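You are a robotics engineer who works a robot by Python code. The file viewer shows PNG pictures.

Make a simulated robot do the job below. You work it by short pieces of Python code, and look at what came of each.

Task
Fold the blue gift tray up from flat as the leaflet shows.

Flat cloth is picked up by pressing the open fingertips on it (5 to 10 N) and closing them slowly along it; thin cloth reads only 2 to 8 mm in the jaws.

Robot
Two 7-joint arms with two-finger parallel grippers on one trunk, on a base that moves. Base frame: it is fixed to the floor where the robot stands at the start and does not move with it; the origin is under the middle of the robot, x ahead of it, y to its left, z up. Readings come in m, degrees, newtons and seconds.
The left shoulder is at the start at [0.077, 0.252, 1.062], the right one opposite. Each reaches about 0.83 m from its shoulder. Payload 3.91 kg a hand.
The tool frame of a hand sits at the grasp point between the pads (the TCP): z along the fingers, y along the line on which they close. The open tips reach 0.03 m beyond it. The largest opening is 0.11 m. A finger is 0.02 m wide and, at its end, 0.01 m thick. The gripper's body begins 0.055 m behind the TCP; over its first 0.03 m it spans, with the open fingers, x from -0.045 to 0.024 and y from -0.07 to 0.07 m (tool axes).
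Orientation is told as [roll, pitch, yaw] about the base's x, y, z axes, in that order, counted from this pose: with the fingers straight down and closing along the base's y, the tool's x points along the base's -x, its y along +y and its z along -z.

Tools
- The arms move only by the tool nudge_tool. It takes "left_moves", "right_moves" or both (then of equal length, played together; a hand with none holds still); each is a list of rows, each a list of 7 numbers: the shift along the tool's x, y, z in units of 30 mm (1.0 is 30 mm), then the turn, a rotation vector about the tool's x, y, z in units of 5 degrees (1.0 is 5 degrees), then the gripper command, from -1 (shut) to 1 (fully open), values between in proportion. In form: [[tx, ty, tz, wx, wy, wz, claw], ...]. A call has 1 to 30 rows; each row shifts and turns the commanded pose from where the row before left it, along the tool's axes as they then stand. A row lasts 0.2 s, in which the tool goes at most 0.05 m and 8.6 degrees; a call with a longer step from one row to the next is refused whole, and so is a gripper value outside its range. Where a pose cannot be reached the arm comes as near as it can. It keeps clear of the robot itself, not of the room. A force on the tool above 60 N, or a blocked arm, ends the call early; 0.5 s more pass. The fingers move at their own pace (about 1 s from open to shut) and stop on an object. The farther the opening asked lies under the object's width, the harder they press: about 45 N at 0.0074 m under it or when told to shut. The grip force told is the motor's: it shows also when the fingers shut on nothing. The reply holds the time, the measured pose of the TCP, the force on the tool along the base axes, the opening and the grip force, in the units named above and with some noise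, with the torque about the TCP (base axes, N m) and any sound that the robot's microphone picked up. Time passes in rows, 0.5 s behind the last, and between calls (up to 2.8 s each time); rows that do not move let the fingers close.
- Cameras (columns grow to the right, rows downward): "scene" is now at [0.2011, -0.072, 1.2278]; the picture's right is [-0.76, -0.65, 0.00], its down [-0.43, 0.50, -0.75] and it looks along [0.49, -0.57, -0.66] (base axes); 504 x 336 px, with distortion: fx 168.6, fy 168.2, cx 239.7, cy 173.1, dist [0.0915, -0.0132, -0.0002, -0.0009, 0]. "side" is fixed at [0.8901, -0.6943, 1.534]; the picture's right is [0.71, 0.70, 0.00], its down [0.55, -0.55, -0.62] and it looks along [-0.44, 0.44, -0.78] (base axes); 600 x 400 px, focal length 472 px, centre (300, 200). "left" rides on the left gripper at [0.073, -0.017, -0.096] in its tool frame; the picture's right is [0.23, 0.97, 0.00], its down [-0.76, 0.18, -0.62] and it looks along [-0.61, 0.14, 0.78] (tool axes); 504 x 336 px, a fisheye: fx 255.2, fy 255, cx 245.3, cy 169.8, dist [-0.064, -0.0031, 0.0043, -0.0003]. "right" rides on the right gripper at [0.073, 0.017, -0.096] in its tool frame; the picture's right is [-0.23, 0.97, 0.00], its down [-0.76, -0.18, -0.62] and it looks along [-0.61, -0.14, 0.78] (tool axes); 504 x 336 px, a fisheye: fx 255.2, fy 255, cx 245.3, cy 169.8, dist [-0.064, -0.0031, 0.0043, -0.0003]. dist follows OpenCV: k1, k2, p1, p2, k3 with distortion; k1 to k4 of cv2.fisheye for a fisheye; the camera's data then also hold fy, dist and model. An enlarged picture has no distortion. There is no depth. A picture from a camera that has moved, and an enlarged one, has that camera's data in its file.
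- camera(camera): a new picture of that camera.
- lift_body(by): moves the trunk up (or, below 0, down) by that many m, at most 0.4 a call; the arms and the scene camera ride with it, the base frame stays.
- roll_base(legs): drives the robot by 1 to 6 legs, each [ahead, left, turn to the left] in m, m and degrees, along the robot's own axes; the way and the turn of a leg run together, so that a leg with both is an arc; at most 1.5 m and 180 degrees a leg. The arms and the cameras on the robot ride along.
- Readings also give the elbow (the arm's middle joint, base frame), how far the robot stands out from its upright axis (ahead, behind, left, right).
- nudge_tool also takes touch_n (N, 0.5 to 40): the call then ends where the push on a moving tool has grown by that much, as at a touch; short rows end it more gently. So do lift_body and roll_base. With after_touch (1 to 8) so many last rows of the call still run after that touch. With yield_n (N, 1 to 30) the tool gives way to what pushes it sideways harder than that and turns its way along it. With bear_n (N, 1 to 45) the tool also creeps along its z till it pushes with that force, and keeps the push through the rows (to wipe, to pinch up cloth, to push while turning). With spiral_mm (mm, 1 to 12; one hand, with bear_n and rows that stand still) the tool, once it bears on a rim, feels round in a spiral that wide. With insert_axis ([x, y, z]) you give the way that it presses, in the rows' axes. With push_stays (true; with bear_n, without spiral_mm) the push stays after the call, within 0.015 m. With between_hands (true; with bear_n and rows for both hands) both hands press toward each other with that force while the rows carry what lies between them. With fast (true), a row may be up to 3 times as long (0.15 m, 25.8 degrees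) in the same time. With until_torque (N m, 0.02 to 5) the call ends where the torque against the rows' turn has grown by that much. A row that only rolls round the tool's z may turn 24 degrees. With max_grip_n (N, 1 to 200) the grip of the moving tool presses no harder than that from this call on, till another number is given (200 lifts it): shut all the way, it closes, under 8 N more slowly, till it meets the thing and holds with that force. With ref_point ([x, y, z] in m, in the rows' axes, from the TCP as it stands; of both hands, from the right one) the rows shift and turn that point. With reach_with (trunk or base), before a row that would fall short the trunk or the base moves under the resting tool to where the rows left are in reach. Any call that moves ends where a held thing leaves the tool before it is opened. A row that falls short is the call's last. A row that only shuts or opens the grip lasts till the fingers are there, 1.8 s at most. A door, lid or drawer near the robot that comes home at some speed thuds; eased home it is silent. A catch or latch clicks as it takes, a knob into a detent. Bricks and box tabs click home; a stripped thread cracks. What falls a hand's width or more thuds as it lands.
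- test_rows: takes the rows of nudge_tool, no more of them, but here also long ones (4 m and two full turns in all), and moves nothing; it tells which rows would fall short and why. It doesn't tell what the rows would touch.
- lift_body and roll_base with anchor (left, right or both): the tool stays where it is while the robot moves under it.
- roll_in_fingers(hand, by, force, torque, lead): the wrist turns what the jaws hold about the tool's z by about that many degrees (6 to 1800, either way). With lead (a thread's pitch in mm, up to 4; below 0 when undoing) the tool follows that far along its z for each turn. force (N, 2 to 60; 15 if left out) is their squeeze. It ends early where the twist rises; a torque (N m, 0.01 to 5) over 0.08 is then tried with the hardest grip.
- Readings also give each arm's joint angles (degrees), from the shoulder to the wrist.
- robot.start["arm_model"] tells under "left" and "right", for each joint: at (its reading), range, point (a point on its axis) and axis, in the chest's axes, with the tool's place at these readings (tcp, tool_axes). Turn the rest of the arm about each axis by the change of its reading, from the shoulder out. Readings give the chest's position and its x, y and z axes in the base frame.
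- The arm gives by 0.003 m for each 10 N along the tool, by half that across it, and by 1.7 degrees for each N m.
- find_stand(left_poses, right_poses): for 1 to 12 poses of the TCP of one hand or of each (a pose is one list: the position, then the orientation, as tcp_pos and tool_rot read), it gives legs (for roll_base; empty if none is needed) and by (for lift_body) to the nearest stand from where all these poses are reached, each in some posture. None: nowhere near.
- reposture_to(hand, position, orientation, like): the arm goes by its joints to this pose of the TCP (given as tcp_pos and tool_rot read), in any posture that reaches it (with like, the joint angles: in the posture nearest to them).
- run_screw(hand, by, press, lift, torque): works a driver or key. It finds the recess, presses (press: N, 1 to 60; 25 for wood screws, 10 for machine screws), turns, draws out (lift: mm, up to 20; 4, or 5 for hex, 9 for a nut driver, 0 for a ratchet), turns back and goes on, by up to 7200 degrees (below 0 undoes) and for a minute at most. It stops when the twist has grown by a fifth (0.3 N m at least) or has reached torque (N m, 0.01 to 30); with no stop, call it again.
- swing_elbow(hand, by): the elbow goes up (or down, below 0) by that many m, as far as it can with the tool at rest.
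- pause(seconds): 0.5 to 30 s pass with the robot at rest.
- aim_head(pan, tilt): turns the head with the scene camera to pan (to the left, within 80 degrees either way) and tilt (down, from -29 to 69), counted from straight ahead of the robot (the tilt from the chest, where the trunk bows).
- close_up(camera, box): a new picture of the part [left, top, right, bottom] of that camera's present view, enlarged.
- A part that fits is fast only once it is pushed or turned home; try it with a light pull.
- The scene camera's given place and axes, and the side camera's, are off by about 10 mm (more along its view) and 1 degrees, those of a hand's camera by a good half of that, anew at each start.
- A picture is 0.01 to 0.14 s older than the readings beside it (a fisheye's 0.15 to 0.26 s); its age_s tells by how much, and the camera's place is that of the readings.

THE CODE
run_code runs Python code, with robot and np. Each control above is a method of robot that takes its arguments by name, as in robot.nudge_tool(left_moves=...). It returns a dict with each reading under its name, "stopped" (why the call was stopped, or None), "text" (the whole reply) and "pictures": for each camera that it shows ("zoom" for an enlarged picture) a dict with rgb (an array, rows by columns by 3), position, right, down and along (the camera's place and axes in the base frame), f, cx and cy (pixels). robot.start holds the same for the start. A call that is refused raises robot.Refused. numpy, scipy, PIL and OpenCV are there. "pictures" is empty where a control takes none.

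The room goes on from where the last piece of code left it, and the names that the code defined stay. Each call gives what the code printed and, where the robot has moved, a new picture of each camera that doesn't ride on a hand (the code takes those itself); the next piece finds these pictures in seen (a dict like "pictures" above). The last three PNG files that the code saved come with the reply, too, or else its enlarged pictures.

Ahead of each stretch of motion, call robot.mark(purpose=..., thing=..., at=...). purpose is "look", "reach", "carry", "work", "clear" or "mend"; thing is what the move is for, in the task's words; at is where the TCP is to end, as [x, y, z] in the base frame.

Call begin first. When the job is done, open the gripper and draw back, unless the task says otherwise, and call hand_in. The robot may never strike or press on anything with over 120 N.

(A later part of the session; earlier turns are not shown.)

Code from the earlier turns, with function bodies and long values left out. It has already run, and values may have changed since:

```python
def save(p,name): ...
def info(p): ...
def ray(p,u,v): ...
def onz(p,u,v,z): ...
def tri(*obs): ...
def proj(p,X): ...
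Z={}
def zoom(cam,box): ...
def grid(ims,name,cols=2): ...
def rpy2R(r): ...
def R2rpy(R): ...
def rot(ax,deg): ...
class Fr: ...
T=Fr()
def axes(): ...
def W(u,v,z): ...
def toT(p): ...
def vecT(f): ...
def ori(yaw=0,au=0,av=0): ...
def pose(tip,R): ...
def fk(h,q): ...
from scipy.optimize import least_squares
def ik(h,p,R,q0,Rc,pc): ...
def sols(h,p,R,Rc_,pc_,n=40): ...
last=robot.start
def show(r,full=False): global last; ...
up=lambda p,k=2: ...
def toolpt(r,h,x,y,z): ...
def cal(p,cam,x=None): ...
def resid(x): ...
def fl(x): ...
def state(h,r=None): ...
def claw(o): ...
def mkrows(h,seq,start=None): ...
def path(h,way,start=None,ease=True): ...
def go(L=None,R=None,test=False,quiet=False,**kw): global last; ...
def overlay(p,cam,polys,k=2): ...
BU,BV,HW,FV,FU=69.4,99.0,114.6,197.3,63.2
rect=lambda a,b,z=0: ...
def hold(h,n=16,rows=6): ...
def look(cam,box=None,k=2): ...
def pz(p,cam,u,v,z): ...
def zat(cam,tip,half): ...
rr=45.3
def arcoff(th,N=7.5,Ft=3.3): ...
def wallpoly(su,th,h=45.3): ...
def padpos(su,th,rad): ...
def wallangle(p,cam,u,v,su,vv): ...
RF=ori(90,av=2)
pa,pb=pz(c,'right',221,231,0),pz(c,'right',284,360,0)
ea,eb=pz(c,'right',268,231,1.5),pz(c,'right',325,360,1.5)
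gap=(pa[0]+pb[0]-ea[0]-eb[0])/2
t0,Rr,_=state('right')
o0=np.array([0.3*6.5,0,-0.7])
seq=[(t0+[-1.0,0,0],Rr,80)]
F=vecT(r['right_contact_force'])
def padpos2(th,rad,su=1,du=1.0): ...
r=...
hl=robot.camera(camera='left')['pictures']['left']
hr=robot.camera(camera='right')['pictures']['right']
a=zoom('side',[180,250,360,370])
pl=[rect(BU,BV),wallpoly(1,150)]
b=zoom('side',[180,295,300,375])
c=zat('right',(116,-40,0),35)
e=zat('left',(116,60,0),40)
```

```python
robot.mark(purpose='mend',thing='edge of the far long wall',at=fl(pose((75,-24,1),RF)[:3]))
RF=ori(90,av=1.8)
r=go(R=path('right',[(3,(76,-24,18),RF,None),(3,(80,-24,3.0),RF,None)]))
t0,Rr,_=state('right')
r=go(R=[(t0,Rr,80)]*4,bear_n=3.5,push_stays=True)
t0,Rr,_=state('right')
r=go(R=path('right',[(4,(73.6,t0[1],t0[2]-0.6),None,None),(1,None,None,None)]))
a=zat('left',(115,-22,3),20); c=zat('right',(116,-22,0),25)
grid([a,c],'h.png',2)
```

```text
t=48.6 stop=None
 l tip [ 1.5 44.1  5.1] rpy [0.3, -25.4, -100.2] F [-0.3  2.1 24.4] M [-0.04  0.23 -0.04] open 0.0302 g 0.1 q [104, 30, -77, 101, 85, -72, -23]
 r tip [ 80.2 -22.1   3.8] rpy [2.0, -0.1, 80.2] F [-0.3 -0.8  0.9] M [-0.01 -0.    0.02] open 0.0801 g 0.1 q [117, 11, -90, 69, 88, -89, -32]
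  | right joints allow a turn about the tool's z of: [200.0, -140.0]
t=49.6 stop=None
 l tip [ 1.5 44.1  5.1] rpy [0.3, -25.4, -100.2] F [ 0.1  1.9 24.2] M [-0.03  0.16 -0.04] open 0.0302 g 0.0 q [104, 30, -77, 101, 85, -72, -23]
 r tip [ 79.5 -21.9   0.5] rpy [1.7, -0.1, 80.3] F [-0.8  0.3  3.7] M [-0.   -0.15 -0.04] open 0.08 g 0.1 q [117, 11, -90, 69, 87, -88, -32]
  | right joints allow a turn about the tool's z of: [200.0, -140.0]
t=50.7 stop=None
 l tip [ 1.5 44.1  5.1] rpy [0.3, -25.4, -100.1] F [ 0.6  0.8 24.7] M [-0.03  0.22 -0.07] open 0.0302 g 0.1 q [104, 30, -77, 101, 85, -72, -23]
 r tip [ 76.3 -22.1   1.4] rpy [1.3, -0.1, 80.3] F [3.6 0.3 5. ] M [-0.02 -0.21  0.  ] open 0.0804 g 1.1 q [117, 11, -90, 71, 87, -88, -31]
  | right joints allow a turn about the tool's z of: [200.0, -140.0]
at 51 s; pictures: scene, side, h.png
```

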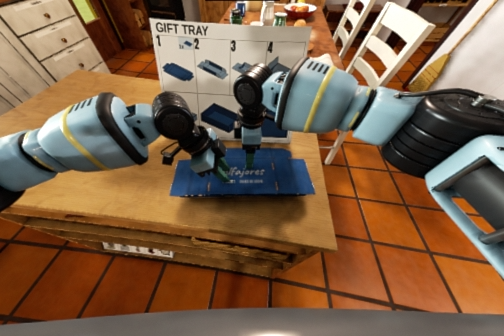

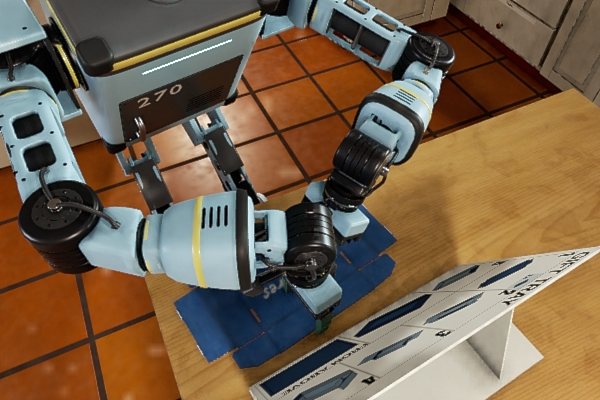

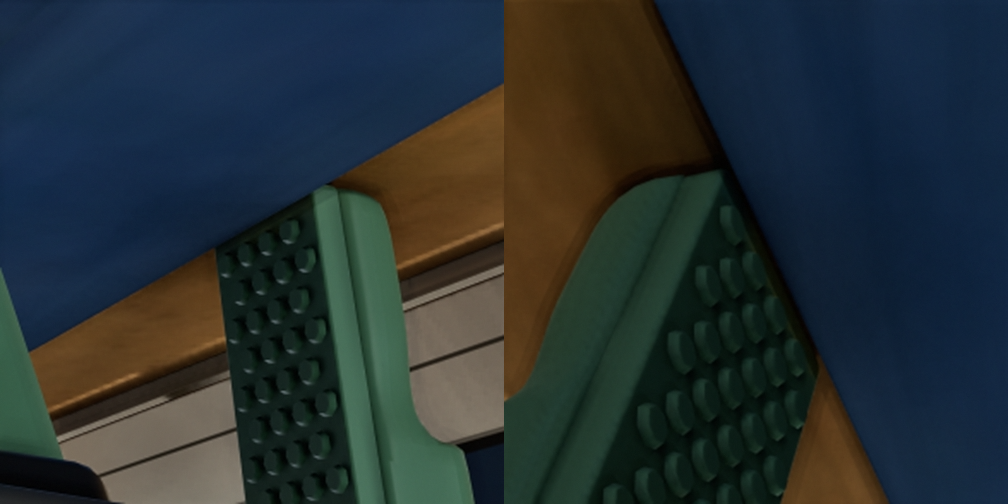

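```python
robot.mark(purpose='work',thing='fold up the far long wall',at=fl(pose((71,-22,17),RF)[:3]))
t0,Rr,_=state('right')
r=go(R=[(t0+[-1.2,0,0.2],Rr,80),(t0+[-1.8,0,0.3],Rr,80)])
F=vecT(r['right_contact_force'])
ex=float(np.clip((8.5-F[0])*0.3,0,1.5))
t0,Rr,_=state('right'); tF0=t0.copy()
seq=[]
for th in (2.5,7,13,19,23):
    a=np.radians(th); seq.append((t0+[-(ex+rr*(1-np.cos(a))),0,0.8+rr*np.sin(a)],Rr,80))
r=go(R=seq)
a=zat('left',(112,-22,17),25); c=zat('right',(112,-22,17),25)
grid([a,c],'h.png',2)
```

```text
t=51.4 stop=None
 l tip [ 1.6 44.1  5.1] rpy [0.4, -25.4, -100.1] F [-0.8  1.9 24.7] M [-0.03  0.22 -0.03] open 0.0302 g 0.1 q [104, 30, -77, 101, 85, -73, -23]
 r tip [ 76.7 -21.5   1.5] rpy [1.3, -0.2, 80.3] F [8.5 0.9 3. ] M [ 0.03 -0.12  0.  ] open 0.0807 g 2.7 q [117, 12, -90, 71, 87, -88, -30]
  | right joints allow a turn about the tool's z of: [200.0, -140.0]
t=52.7 stop=None
 l tip [ 1.  44.5  6.1] rpy [0.3, -25.3, -100.3] F [-1.   0.8 24.6] M [-0.03  0.22 -0.17] open 0.0302 g 0.0 q [104, 30, -77, 101, 85, -73, -23]
 r tip [ 71.7 -22.9  16.9] rpy [1.3, -0.2, 80.3] F [ 8.  -0.2 -0.9] M [-0.   -0.23  0.  ] open 0.0809 g 4.9 q [118, 12, -89, 73, 87, -90, -29]
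  | right joints allow a turn about the tool's z of: [200.0, -140.0]
at 53 s; pictures: scene, side, h.png
```

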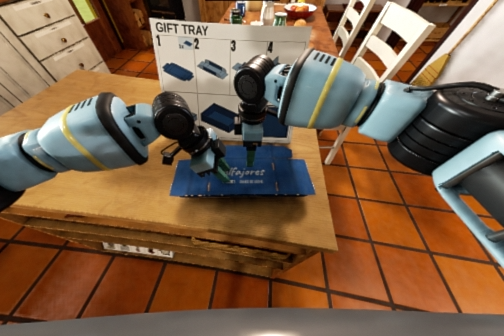

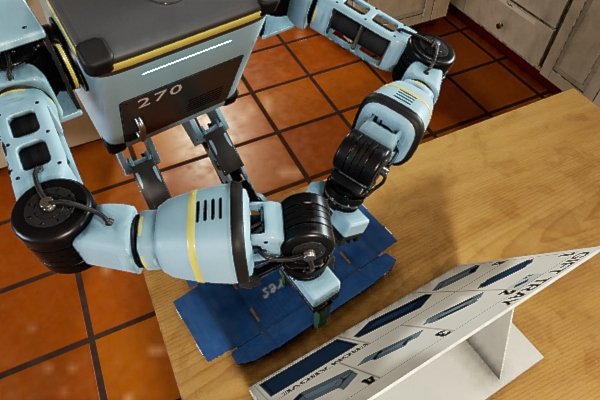

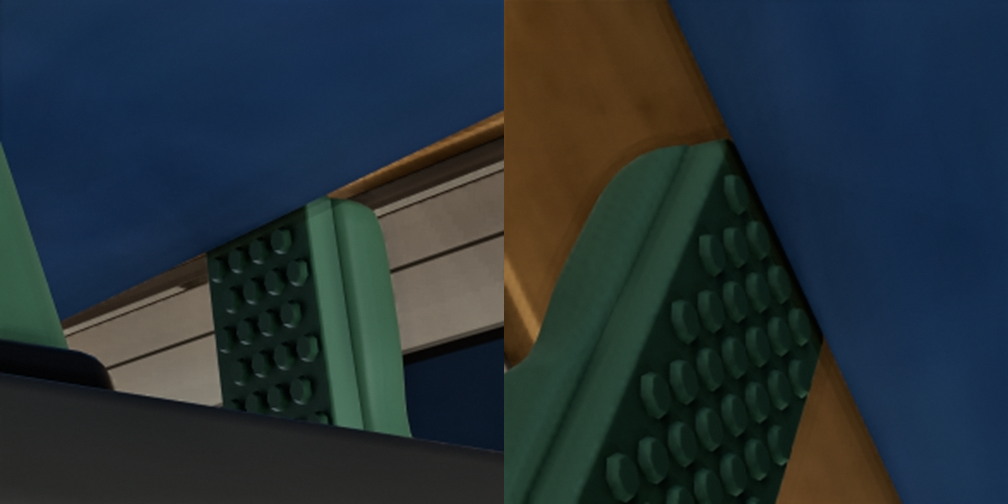

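```python
t1,Rr,_=state('right'); th0=20.5
o0=np.array([rr*(1-np.cos(np.radians(th0)))+0.3*8,0,rr*np.sin(np.radians(th0))+0.2])
r=go(R=[(t1+(arcoff(th,N=8.5)-o0)*[-1,1,1],Rr,80) for th in (25,32,40,48,56,62)])
F=vecT(r['right_contact_force'])
if F[0]>1.5:
    robot.mark(purpose='work',thing='crease the far long wall past upright',at=fl(pose(padpos2(150,34),RF)[:3]))
    r=go(R=path('right',[(2,(34,-24,37),None,None),(2,padpos2(110,35,du=0),None,None),(2,padpos2(132,34,du=0),None,None),(3,padpos2(152,34,du=0),None,None),(1,None,None,None)]))
hl=robot.camera(camera='left')['pictures']['left']; hr=robot.camera(camera='right')['pictures']['right']
a=zoom('side',[180,250,360,370]); c=zoom('scene',[165,120,330,230]); pl=[rect(BU,BV),wallpoly(1,150)]
grid([overlay(hl,'left',pl,1),overlay(hr,'right',pl,1),overlay(a,'side',pl,1),overlay(c,'scene',pl,1)],'h.png',2)
```

```text
t=54.4 stop=None
 l tip [ 0.8 44.5  6.1] rpy [0.3, -25.3, -100.3] F [-1.1  1.7 24.2] M [-0.06  0.19 -0.19] open 0.0302 g 0.0 q [104, 30, -77, 101, 85, -73, -23]
 r tip [ 50.4 -21.7  40.9] rpy [1.3, -0.1, 80.2] F [ 5.  -1.1  1.9] M [ 0.02 -0.19  0.  ] open 0.0806 g 1.8 q [120, 14, -87, 80, 89, -92, -25]
  | right joints allow a turn about the tool's z of: [190.0, -140.0]
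t=56.4 stop=None
 l tip [ 0.8 44.5  6.1] rpy [0.3, -25.3, -100.3] F [ 0.1  1.  24.3] M [-0.06  0.2  -0.16] open 0.0302 g 0.1 q [104, 30, -77, 101, 85, -73, -23]
 r tip [ -0.1 -24.9  23.2] rpy [0.8, -0.2, 80.2] F [ 5.1 -1.3  9.1] M [-0.01 -0.5   0.01] open 0.0807 g 2.1 q [119, 19, -89, 94, 88, -90, -15]
  | right joints allow a turn about the tool's z of: [190.0, -150.0]
at 57 s; pictures: scene, side, h.png
```

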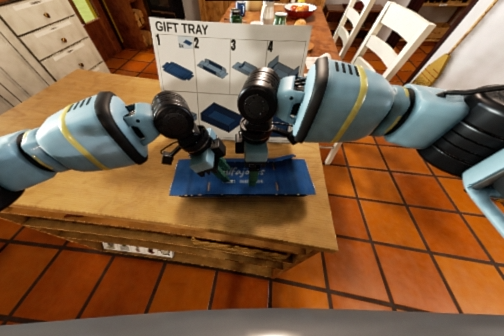

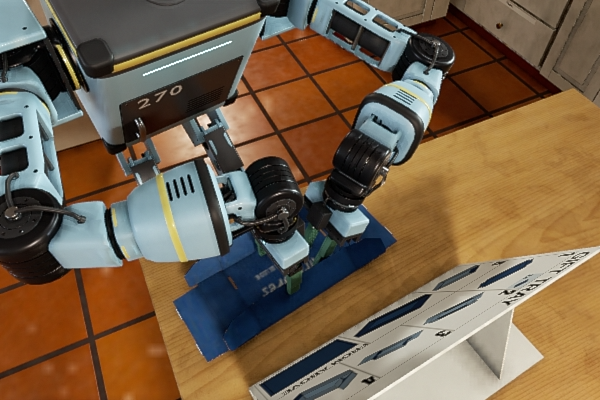

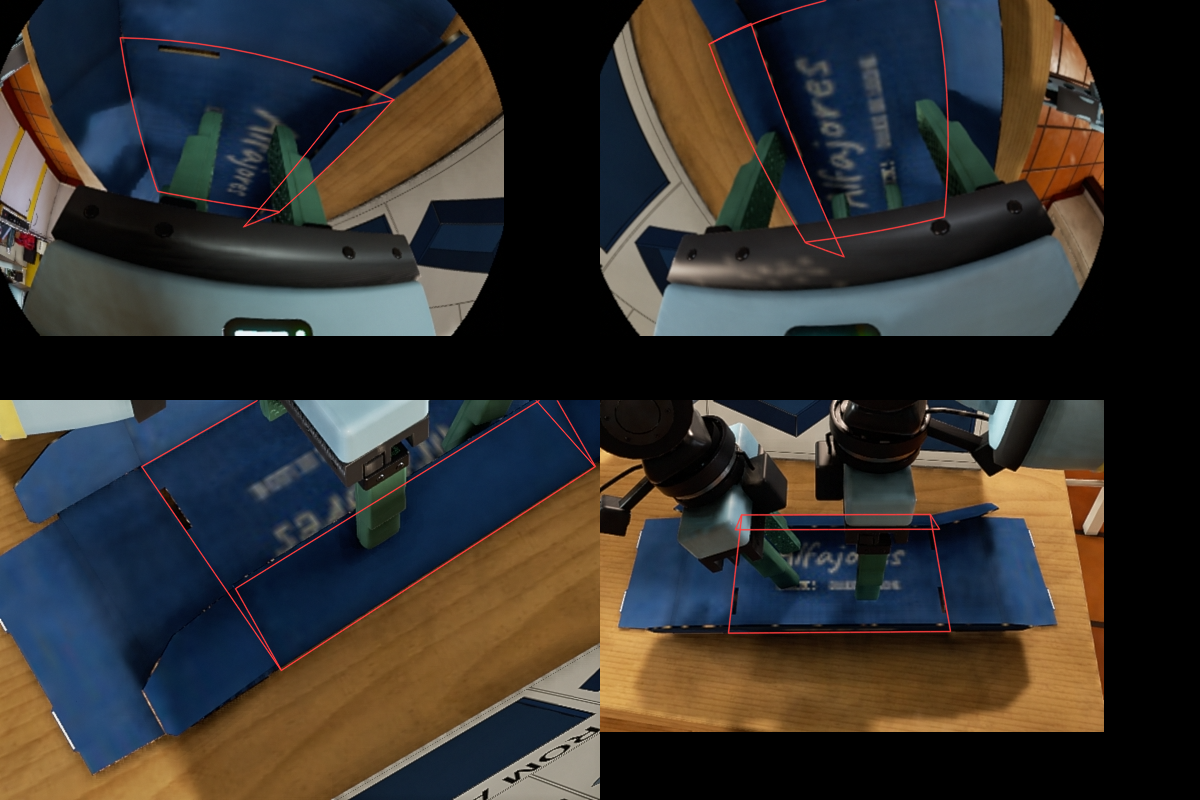

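```python
robot.mark(purpose='clear',thing='far long wall',at=fl(pose((36,-28,54),RF)[:3]))
r=go(R=path('right',[(3,padpos2(118,38,du=0),None,None),(3,(37,-28,54),None,None)]))
hl=robot.camera(camera='left')['pictures']['left']; hr=robot.camera(camera='right')['pictures']['right']
a=zoom('side',[165,230,375,370]); c=zoom('scene',[165,120,330,230]); pl=[rect(BU,BV),wallpoly(1,80),wallpoly(-1,71)]
grid([overlay(hl,'left',pl,1),overlay(hr,'right',pl,1),overlay(a,'side',pl,1),overlay(c,'scene',pl,1)],'h.png',2)
```

```text
t=58.5 stop=None
 l tip [ 0.7 44.5  6.1] rpy [0.3, -25.3, -100.2] F [-1.   1.9 23.9] M [-0.06  0.19 -0.12] open 0.0302 g 0.1 q [104, 30, -77, 101, 85, -73, -23]
 r tip [ 36.4 -27.3  47. ] rpy [1.8, -0.1, 80.2] F [ 0.1 -0.2 -0.5] M [ 0.01  0.03 -0.01] open 0.0799 g 0.5 q [120, 16, -87, 84, 90, -93, -23]
  | right joints allow a turn about the tool's z of: [190.0, -140.0]
at 59 s; pictures: scene, side, h.png
```

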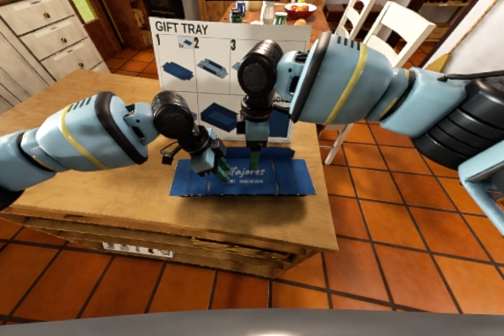

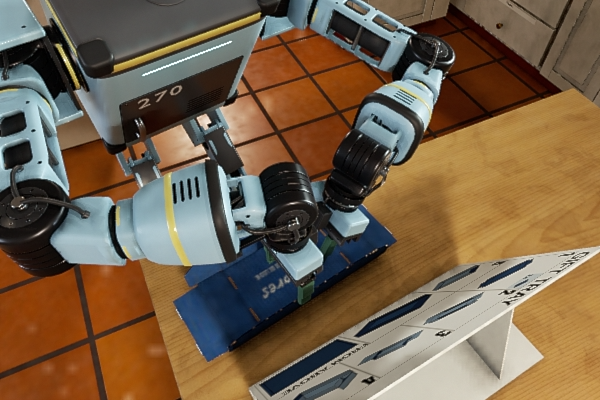

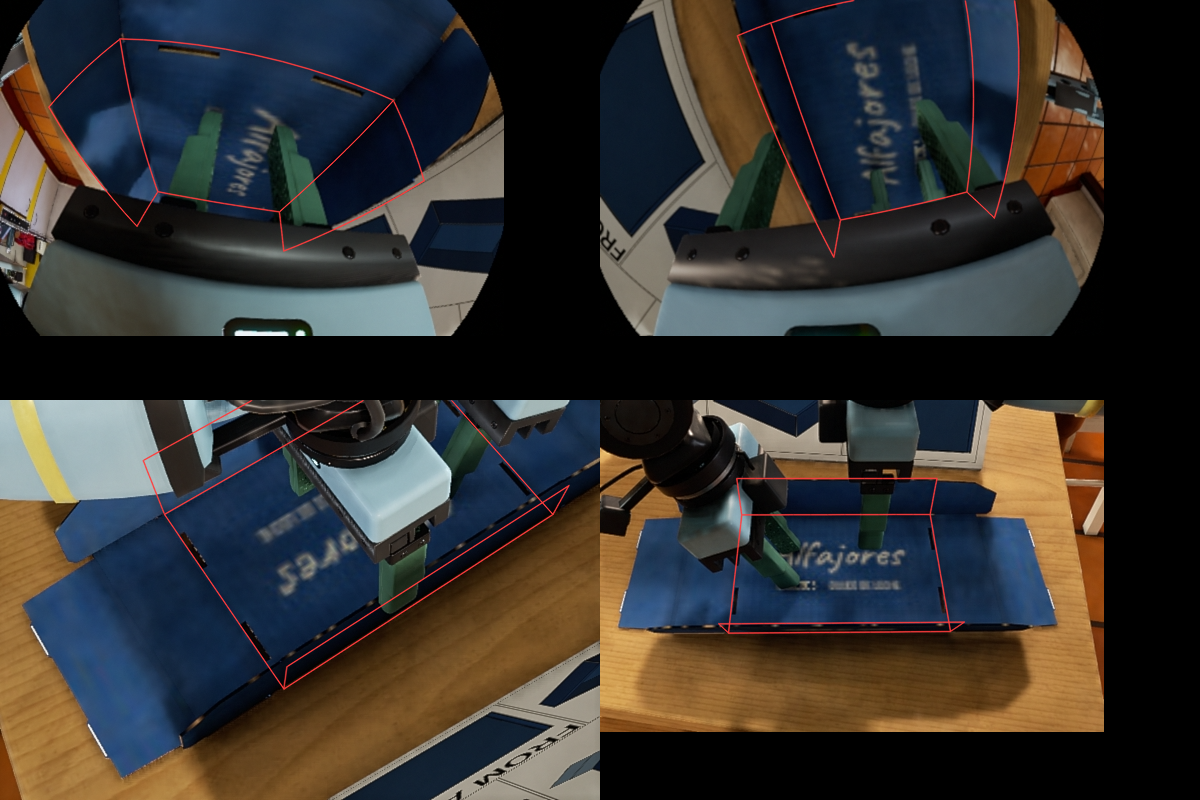

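```python
RV=ori(90)
robot.mark(purpose='reach',thing='far right ear',at=fl(pose((97,-142,16),RV)[:3]))
r=go(R=path('right',[(2,(48,-52,60),RV,50),(3,(92,-122,57),RV,0),(3,(98,-142,17),RV,0)]))
robot.mark(purpose='work',thing='fold in the far right ear',at=fl(pose((42,-77,14),RV)[:3]))
r=go(R=path('right',[(2,(73,-143,15),None,None),(2,(52,-128,14),None,None),(2,(33,-110,14),None,None),(2,(31,-91,14),None,None),(2,(42,-77,14),None,None)]))
def earpoly(su,sv,th,psi):
    a=np.radians(th); p=np.radians(psi); h=np.array([su*np.cos(a),0,np.sin(a)]); n=np.array([-su*np.sin(a),0,np.cos(a)])
    e=np.array([0,sv,0])*np.cos(p)+n*np.sin(p); o=np.array([su*BU,sv*BV,0.5])
    return [o+h*y+e*x for x,y in [(0,1.5),(60,1.5),(63.5,5),(63.5,28),(38.5,42),(0,43),(0,1.5)]]
hr=robot.camera(camera='right')['pictures']['right']; hl=robot.camera(camera='left')['pictures']['left']
a=zoom('side',[165,230,375,370]); c=zoom('scene',[165,120,330,230]); pl=[wallpoly(1,78),earpoly(1,-1,78,145)]
grid([overlay(hl,'left',pl,1),overlay(hr,'right',pl,1),overlay(a,'side',pl,1),overlay(c,'scene',pl,1)],'h.png',2)
```

```text
t=60.6 stop=None
 l tip [ 0.7 44.5  6.1] rpy [0.3, -25.3, -100.2] F [-1.6  0.6 24.7] M [-0.03  0.21 -0.13] open 0.0302 g 0.1 q [104, 30, -77, 101, 85, -72, -23]
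 r tip [  96.1 -141.3   20.2] rpy [0.1, -0.2, 80.5] F [-0.7 -0.2  0. ] M [-0.02 -0.01 -0.01] open 0.0 g 32.3 q [118, 27, -88, 77, 87, -89, -40]
  | right joints allow a turn about the tool's z of: [210.0, -130.0]
t=63.0 stop=None
 l tip [ 0.7 44.4  6.2] rpy [0.2, -25.5, -100.3] F [-1.6  0.8 24.6] M [-0.07  0.21 -0.13] open 0.0302 g 0.1 q [104, 30, -77, 101, 85, -73, -23]
 r tip [ 42.6 -77.6  12.6] rpy [0.3, 0.1, 80.2] F [-0.1 -0.7  0.1] M [-0.   -0.03 -0.03] open 0.0 g 32.3 q [118, 24, -89, 88, 86, -89, -26]
  | right joints allow a turn about the tool's z of: [200.0, -140.0]
at 63 s; pictures: scene, side, h.png
```

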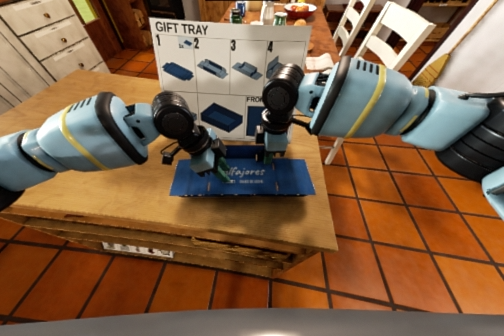

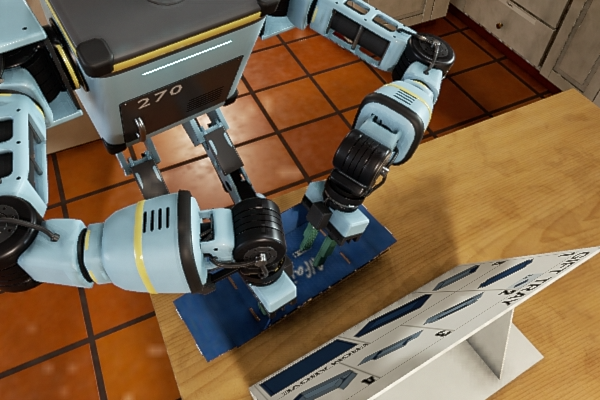

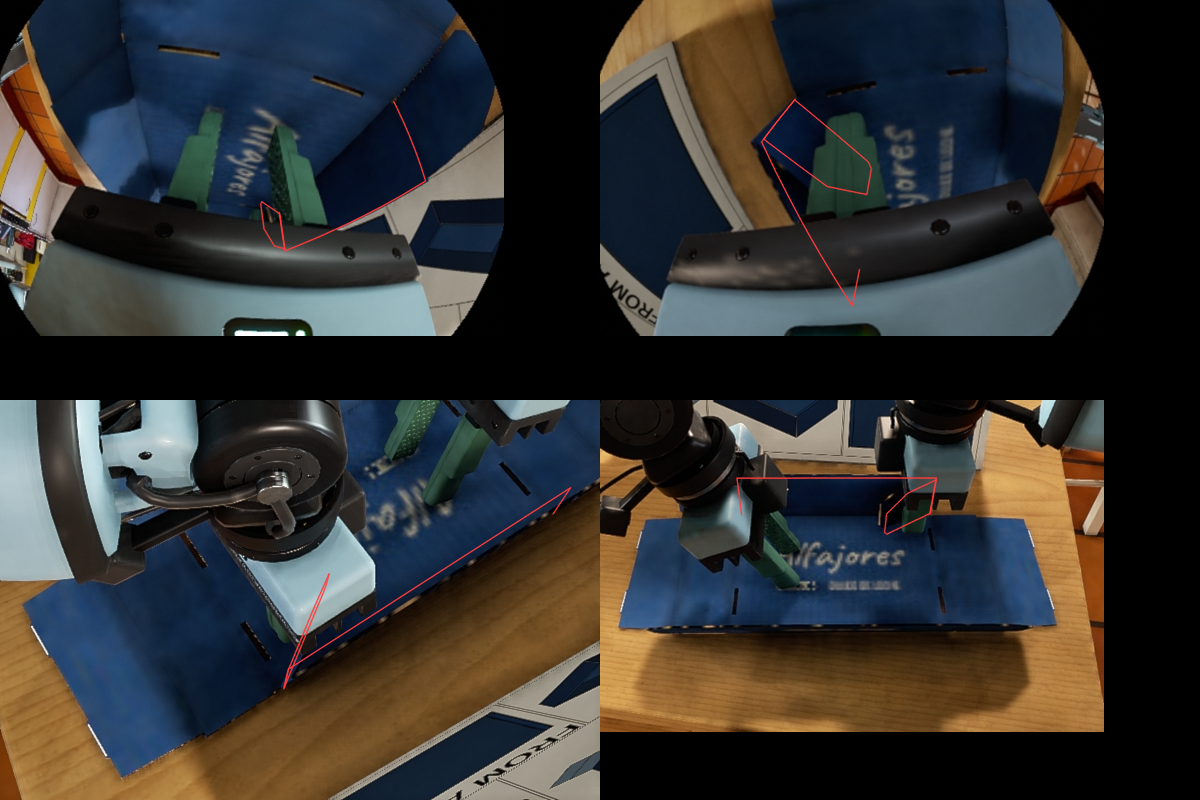

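```python
robot.mark(purpose='reach',thing='near right ear',at=fl(pose((-101,-152,14),RV)[:3]))
r=go(R=path('right',[(2,(30,-100,15),None,None),(2,(8,-145,16),None,None),(3,(-62,-182,16),None,None),(2,(-100,-174,15),None,None),(1,(-99,-158,15),None,None)]))
a0=zoom('side',[165,230,375,370]); c0=zoom('scene',[165,120,330,230])
robot.mark(purpose='work',thing='fold in the near right ear',at=fl(pose((-45,-77,14),RV)[:3]))
r=go(R=path('right',[(2,(-77,-143,15),None,None),(2,(-56,-128,14),None,None),(2,(-36,-110,14),None,None),(2,(-34,-91,14),None,None),(2,(-45.5,-77,14),None,None)]))
hr=robot.camera(camera='right')['pictures']['right']; hl=robot.camera(camera='left')['pictures']['left']
a=zoom('side',[165,230,375,370]); c=zoom('scene',[165,120,330,230]); pl=[wallpoly(1,78),earpoly(1,-1,78,85),earpoly(-1,-1,69,150)]
grid([overlay(a0,'side',pl[:2],1),overlay(hr,'right',pl,1),overlay(a,'side',pl,1),overlay(c,'scene',pl,1)],'h.png',2)
```

```text
t=65.4 stop=None
 l tip [ 0.8 44.4  6.1] rpy [0.3, -25.4, -100.1] F [-2.1  0.5 24.9] M [-0.08  0.21 -0.08] open 0.0302 g 0.2 q [104, 30, -77, 101, 85, -73, -23]
 r tip [ -98.3 -158.5   14.1] rpy [0.2, 0.1, 80.1] F [-0.7 -0.   0.1] M [-0.01  0.01  0.  ] open 0.0 g 32.3 q [117, 46, -90, 126, 85, -90, -10]
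  | right joints allow a turn about the tool's z of: [180.0, -160.0]
t=67.9 stop=None
 l tip [ 0.8 44.4  6.1] rpy [0.3, -25.4, -100.1] F [-2.7  1.4 25. ] M [-0.1   0.23 -0.1 ] open 0.0302 g 0.1 q [104, 30, -77, 101, 85, -72, -23]
 r tip [-45.1 -75.1  16.1] rpy [0.1, 0.0, 80.3] F [-0.2 -0.7  0.4] M [ 0.03  0.01 -0.01] open 0.0 g 32.1 q [116, 29, -89, 109, 85, -90, -10]
  | right joints allow a turn about the tool's z of: [180.0, -160.0]
at 68 s; pictures: scene, side, h.png
```

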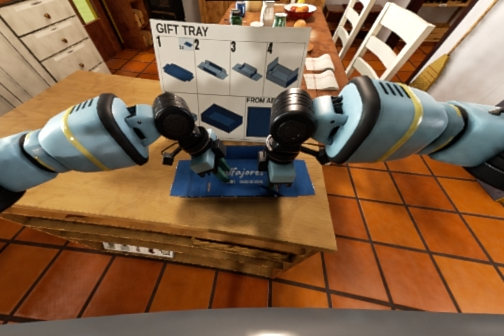

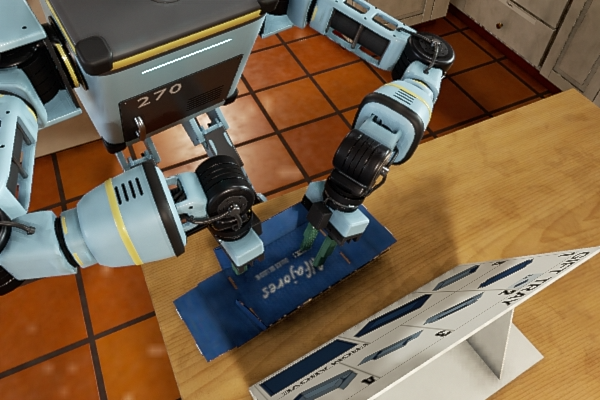

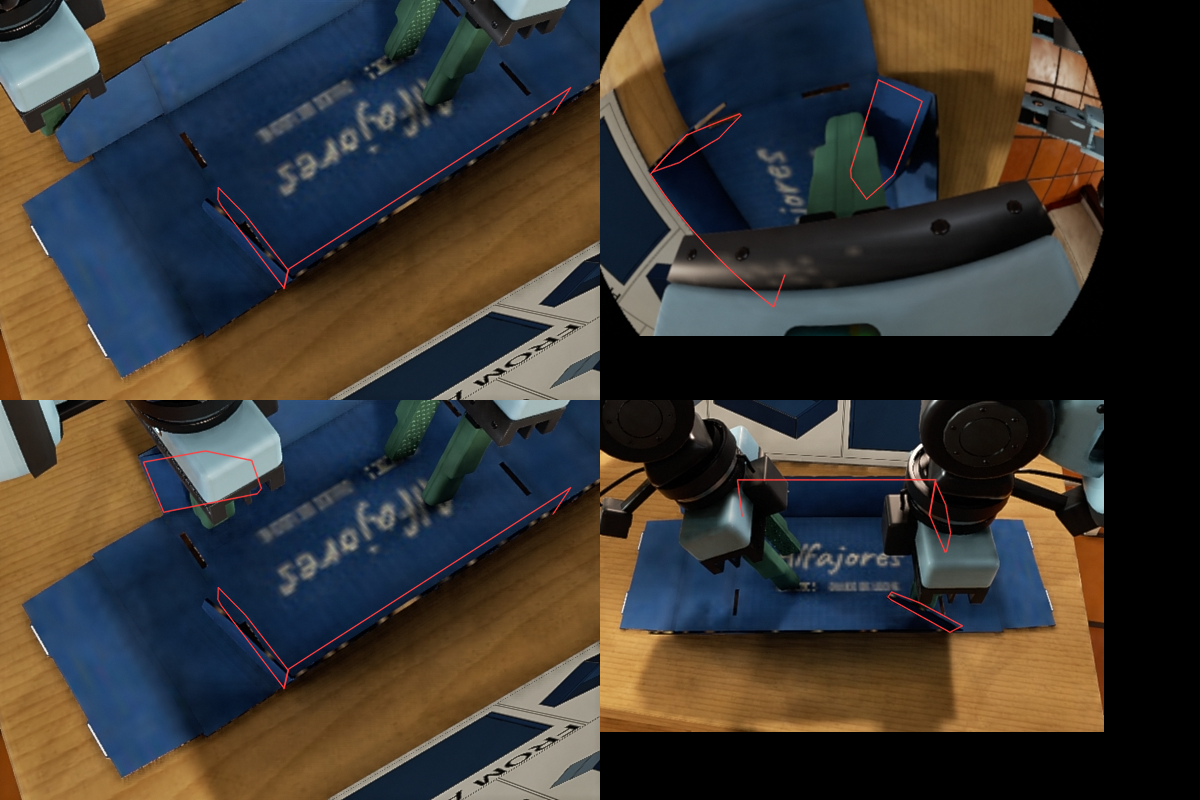

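```python
RHr=ori(90,au=25); LV=ori(-90)
robot.mark(purpose='reach',thing='far left ear, and the tray floor with the other hand',at=fl(pose((98,140,58),LV)[:3]))
Ls=path('left',[(3,(6,62,58),ori(-90,au=-18),15),(5,(98,140,62),LV,0)])
Rs=path('right',[(3,(-3,-55,17),RV,0),(1,(0,-53,17),ori(90,au=4),0),(4,(0,-48,10),RHr,30)])
go(L=Ls,R=Rs,test=True)
r=go(L=Ls,R=Rs)
robot.mark(purpose='work',thing='hold down the floor of the blue gift tray',at=fl(pose((0,-48,5),RHr)[:3]))
r=hold('right',22,rows=6)
hr=robot.camera(camera='right')['pictures']['right']; hl=robot.camera(camera='left')['pictures']['left']
a=zoom('side',[165,180,405,340]); c=zoom('scene',[165,120,330,230]); pl=[rect(BU,BV),wallpoly(1,80),wallpoly(-1,71),rect(FU,FV)]
grid([overlay(hl,'left',pl,1),overlay(hr,'right',pl,1),overlay(a,'side',pl,1),overlay(c,'scene',pl,1)],'h.png',2)
```

```text
every row is in reach
t=70.5 stop=None
 l tip [ 97.7 140.3  48.6] rpy [-0.3, 0.6, -99.5] F [0.1 0.  0.1] M [-0.01  0.01  0.  ] open 0.0 g 32.7 q [118, 22, -82, 75, 84, -96, -37]
 r tip [ -0.  -50.6   7.7] rpy [-0.1, -24.5, 80.3] F [-0.7  0.2 -0.1] M [ 0.01 -0.01 -0.02] open 0.03 g 0.0 q [107, 36, -80, 104, 88, -71, -26]
  | left joints allow a turn about the tool's z of: [130.0, -210.0]
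  | right joints allow a turn about the tool's z of: [190.0, -140.0]
t=72.1 stop=None
 l tip [ 95.5 142.1  48. ] rpy [-0.3, 0.6, -99.4] F [-0.3  0.1 -0.2] M [-0.03 -0.05  0.  ] open 0.0 g 33.4 q [117, 22, -82, 75, 84, -96, -37]
 r tip [ -0.3 -49.2   6.4] rpy [0.0, -25.3, 80.3] F [-1.8 -2.2 20.3] M [0.05 0.08 0.01] open 0.03 g 0.6 q [106, 37, -80, 103, 89, -71, -27]
  | right joints allow a turn about the tool's z of: [200.0, -140.0]
at 72 s; pictures: scene, side, h.png
```

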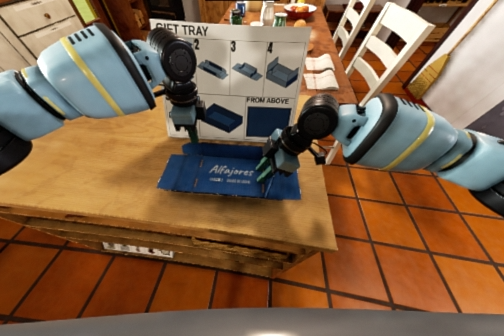

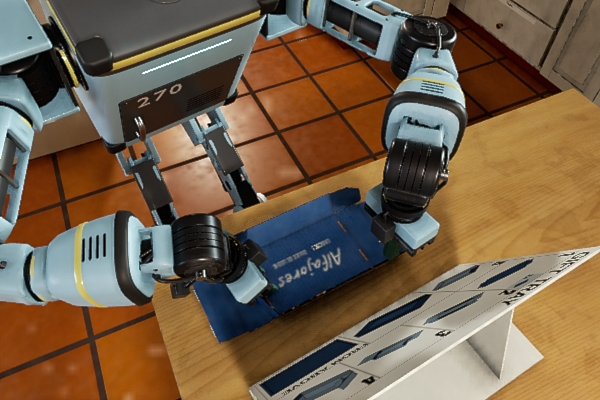

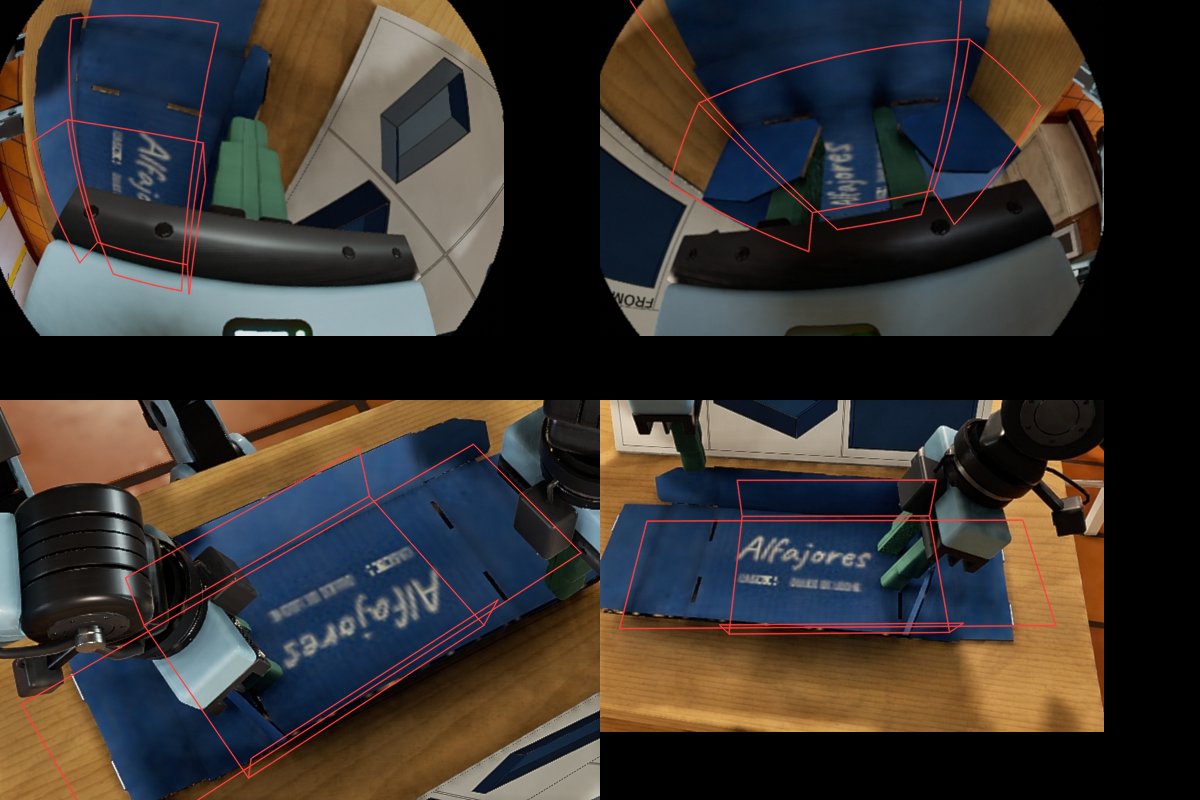

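```python
a=zoom('left',[60,0,260,170]); c=zoom('scene',[150,145,240,205]); s=zoom('side',[320,190,410,250]); c2=zoom('scene',[240,150,315,200])
grid([up(a),up(c)],'h.png',2); grid([s,c2],'h2.png',2)
print(a['rgb'].shape,c['rgb'].shape)
```

```text
(504, 504, 3) (332, 504, 3)
at 72 s; pictures: h2.png
```

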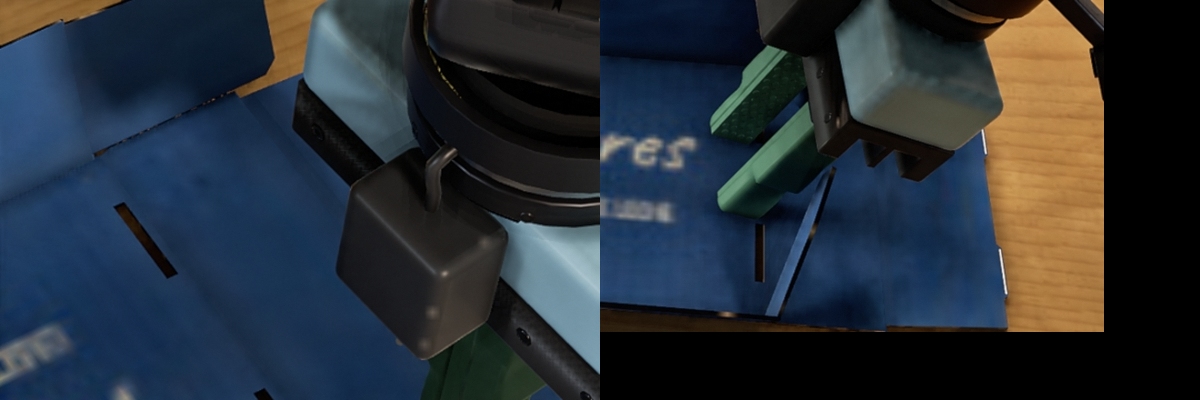

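View /workdir/runs/start0/h.png

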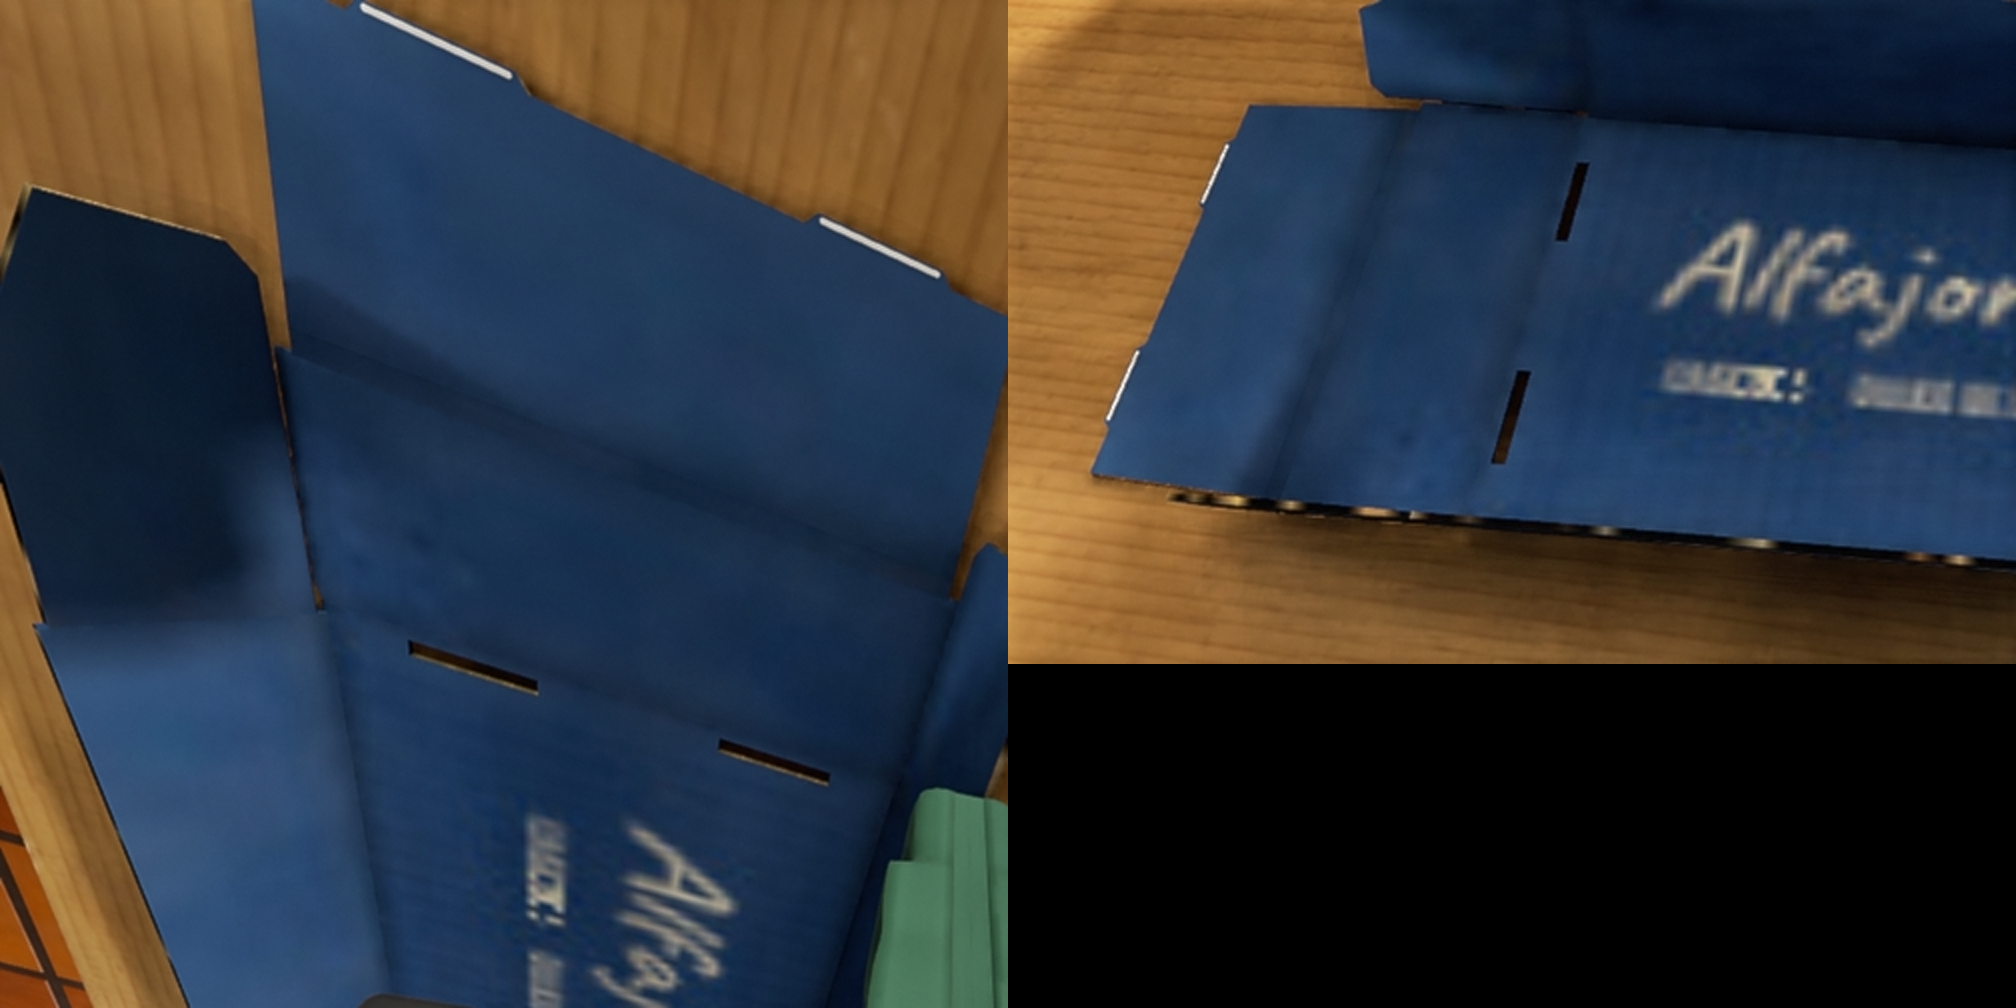

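```python
def refit(obs,apply=True):
    A=np.array([pz(p,cam,u,v,0)[:2] for p,cam,u,v,m in obs]); B=np.array([m for *_,m in obs],float)
    def res(x):
        a_=np.radians(x[2]); Rm=np.array([[np.cos(a_),-np.sin(a_)],[np.sin(a_),np.cos(a_)]]); return (B@Rm.T+x[:2]-A).ravel()
    s_=least_squares(res,[0,0,0]); print('shift',s_.x,'res',np.round(s_.fun.reshape(-1,2),1).tolist())
    if apply: T.C=W(s_.x[0],s_.x[1],0); T.yaw+=s_.x[2]
    print(T.C,T.yaw)
SV=96.3
obs=[(c,'scene',(u-1008)/2,v/2,m) for u,v,m in [(1250,105,(FU,FV)),(1091,472,(-FU,FV)),(1582,163,(50.3,SV)),(1562,240,(21.9,SV)),(1524,372,(-21.9,SV)),(1499,463,(-50.3,SV))]]
obs+=[(c2,'scene',160,224,(-21.9,-SV)),(c2,'scene',160,281,(-50.3,-SV)),(c2,'scene',407,328,(-FU,-FV)),(s,'side',119,205,(-50.3,SV)),(s,'side',172,276,(-21.9,SV))]
obs+=[(a,'left',u/2,v/2,m) for u,v,m in [(409,648,(-50.3,SV)),(538,688,(-21.9,SV)),(719,746,(21.9,SV)),(829,779,(50.3,SV))]]
refit(obs)
for n,(u,v) in dict(A=(322,609),B1=(278,347),B1b=(640,481),B2=(291,330),B2b=(650,466),edge=(700,172),tab1=(362,2),tab2=(514,72),tab3=(822,215),tab4=(942,271),wallTop=(35,625),slot1=(410,641),slot2=(409,656)).items(): print(n,pz(a,'left',u/2,v/2,0))
show(last)
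e1=zoom('left',[85,45,145,105]); e2=zoom('left',[135,40,195,100]); grid([e1,e2],'h.png',2)
```

```text
shift [ 4.446  34.15   -5.8113] res [[0.4, -0.6], [-0.3, -0.6], [0.0, -0.4], [-0.1, 0.1], [0.6, -0.1], [0.4, 0.1], [0.1, -0.4], [0.1, -0.3], [-0.2, -0.3], [0.8, -0.3], [0.9, -0.2], [-0.4, 0.7], [-0.7, 0.6], [-0.7, 1.1], [-0.9, 0.7]]
[ 0.5885 -0.3804  0.8003] -15.631683848164439
A [-67.8222  98.5336   0.    ]
B1 [-67.6027 147.7519   0.    ]
B1b [ -0.8745 147.9955   0.    ]
B2 [-64.7677 151.3489   0.    ]
B2b [  0.8685 151.3654   0.    ]
edge [  5.3561 197.3791   0.    ]
tab1 [-46.5357 198.8961   0.    ]
tab2 [-24.3732 198.979    0.    ]
tab3 [ 26.1531 199.0263   0.    ]
tab4 [ 48.2274 199.0109   0.    ]
wallTop [-131.576    72.7607    0.    ]
slot1 [-49.4813  97.4799   0.    ]
slot2 [-50.0657  93.6697   0.    ]
t=72.1 stop=None
 l tip [ 79.6 116.6  48. ] rpy [-0.3, 0.6, -99.4] F [-0.3  0.1 -0.2] M [-0.03 -0.05  0.  ] open 0.0 g 33.4 q [117, 22, -82, 75, 84, -96, -37]
 r tip [  3.7 -83.4   6.4] rpy [0.0, -25.3, 80.3] F [-1.6 -2.4 20.3] M [0.04 0.08 0.01] open 0.03 g 0.6 q [106, 37, -80, 103, 89, -71, -27]
  | right joints allow a turn about the tool's z of: [200.0, -140.0]
at 72 s; pictures: h.png
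```

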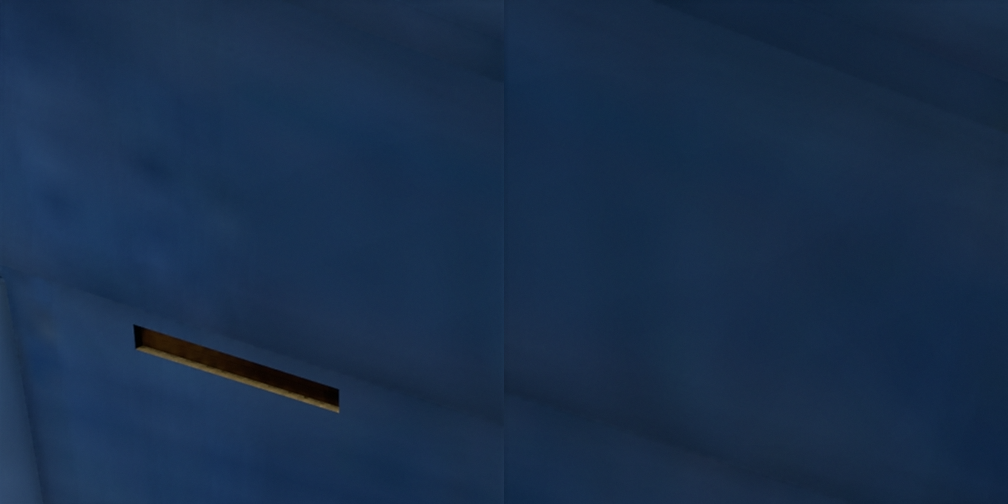

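```python
RHr=ori(90,au=25); LV=ori(-90)
robot.mark(purpose='mend',thing='hold on the floor of the blue gift tray',at=fl(pose((0,-38,5),RHr)[:3]))
tR,_,_=state('right')
Rs=path('right',[(3,tR+[0,1,22],None,None),(4,(0,-38,22.5),RHr,None)])
Ls=path('left',[(3,(97,134,50),LV,0),(4,(99,142,17),LV,0)])
r=go(L=Ls,R=Rs)
robot.mark(purpose='work',thing='hold down the floor of the blue gift tray',at=fl(pose((0,-38,5),RHr)[:3]))
r=hold('right',22,rows=6)
hr=robot.camera(camera='right')['pictures']['right']; hl=robot.camera(camera='left')['pictures']['left']
a=zoom('side',[165,180,405,340]); c=zoom('scene',[150,120,315,230]); pl=[rect(BU,BV),wallpoly(1,80),wallpoly(-1,71),rect(FU,FV)]
grid([overlay(hl,'left',pl,1),overlay(hr,'right',pl,1),overlay(a,'side',pl,1),overlay(c,'scene',pl,1)],'h.png',2)
```

```text
t=74.0 stop=None
 l tip [102.  141.3  18.2] rpy [0.1, 0.2, -105.8] F [ 0.3  0.3 -0.1] M [ 0.02 -0.03  0.02] open 0.0 g 32.5 q [115, 22, -84, 70, 83, -91, -49]
 r tip [ -0.7 -38.2  10.7] rpy [0.4, -24.8, 74.1] F [ 0.1 -0.2  0.5] M [0.01 0.   0.01] open 0.03 g 0.0 q [107, 30, -80, 103, 84, -71, -14]
  | left joints allow a turn about the tool's z of: [120.0, -220.0]
  | right joints allow a turn about the tool's z of: [190.0, -150.0]
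t=75.4 stop=None
 l tip [101.3 139.9  18.3] rpy [0.2, 0.2, -105.8] F [ 0.1 -0.4  0.9] M [0.04 0.02 0.03] open 0.0 g 33.0 q [115, 22, -84, 70, 83, -91, -49]
 r tip [ -0.9 -39.8   6. ] rpy [0.0, -25.2, 74.3] F [-3.3 -3.  22.2] M [-0.01  0.14 -0.04] open 0.0299 g 0.0 q [106, 30, -80, 103, 83, -70, -14]
  | right joints allow a turn about the tool's z of: [190.0, -150.0]
at 75 s; pictures: scene, side, h.png
```

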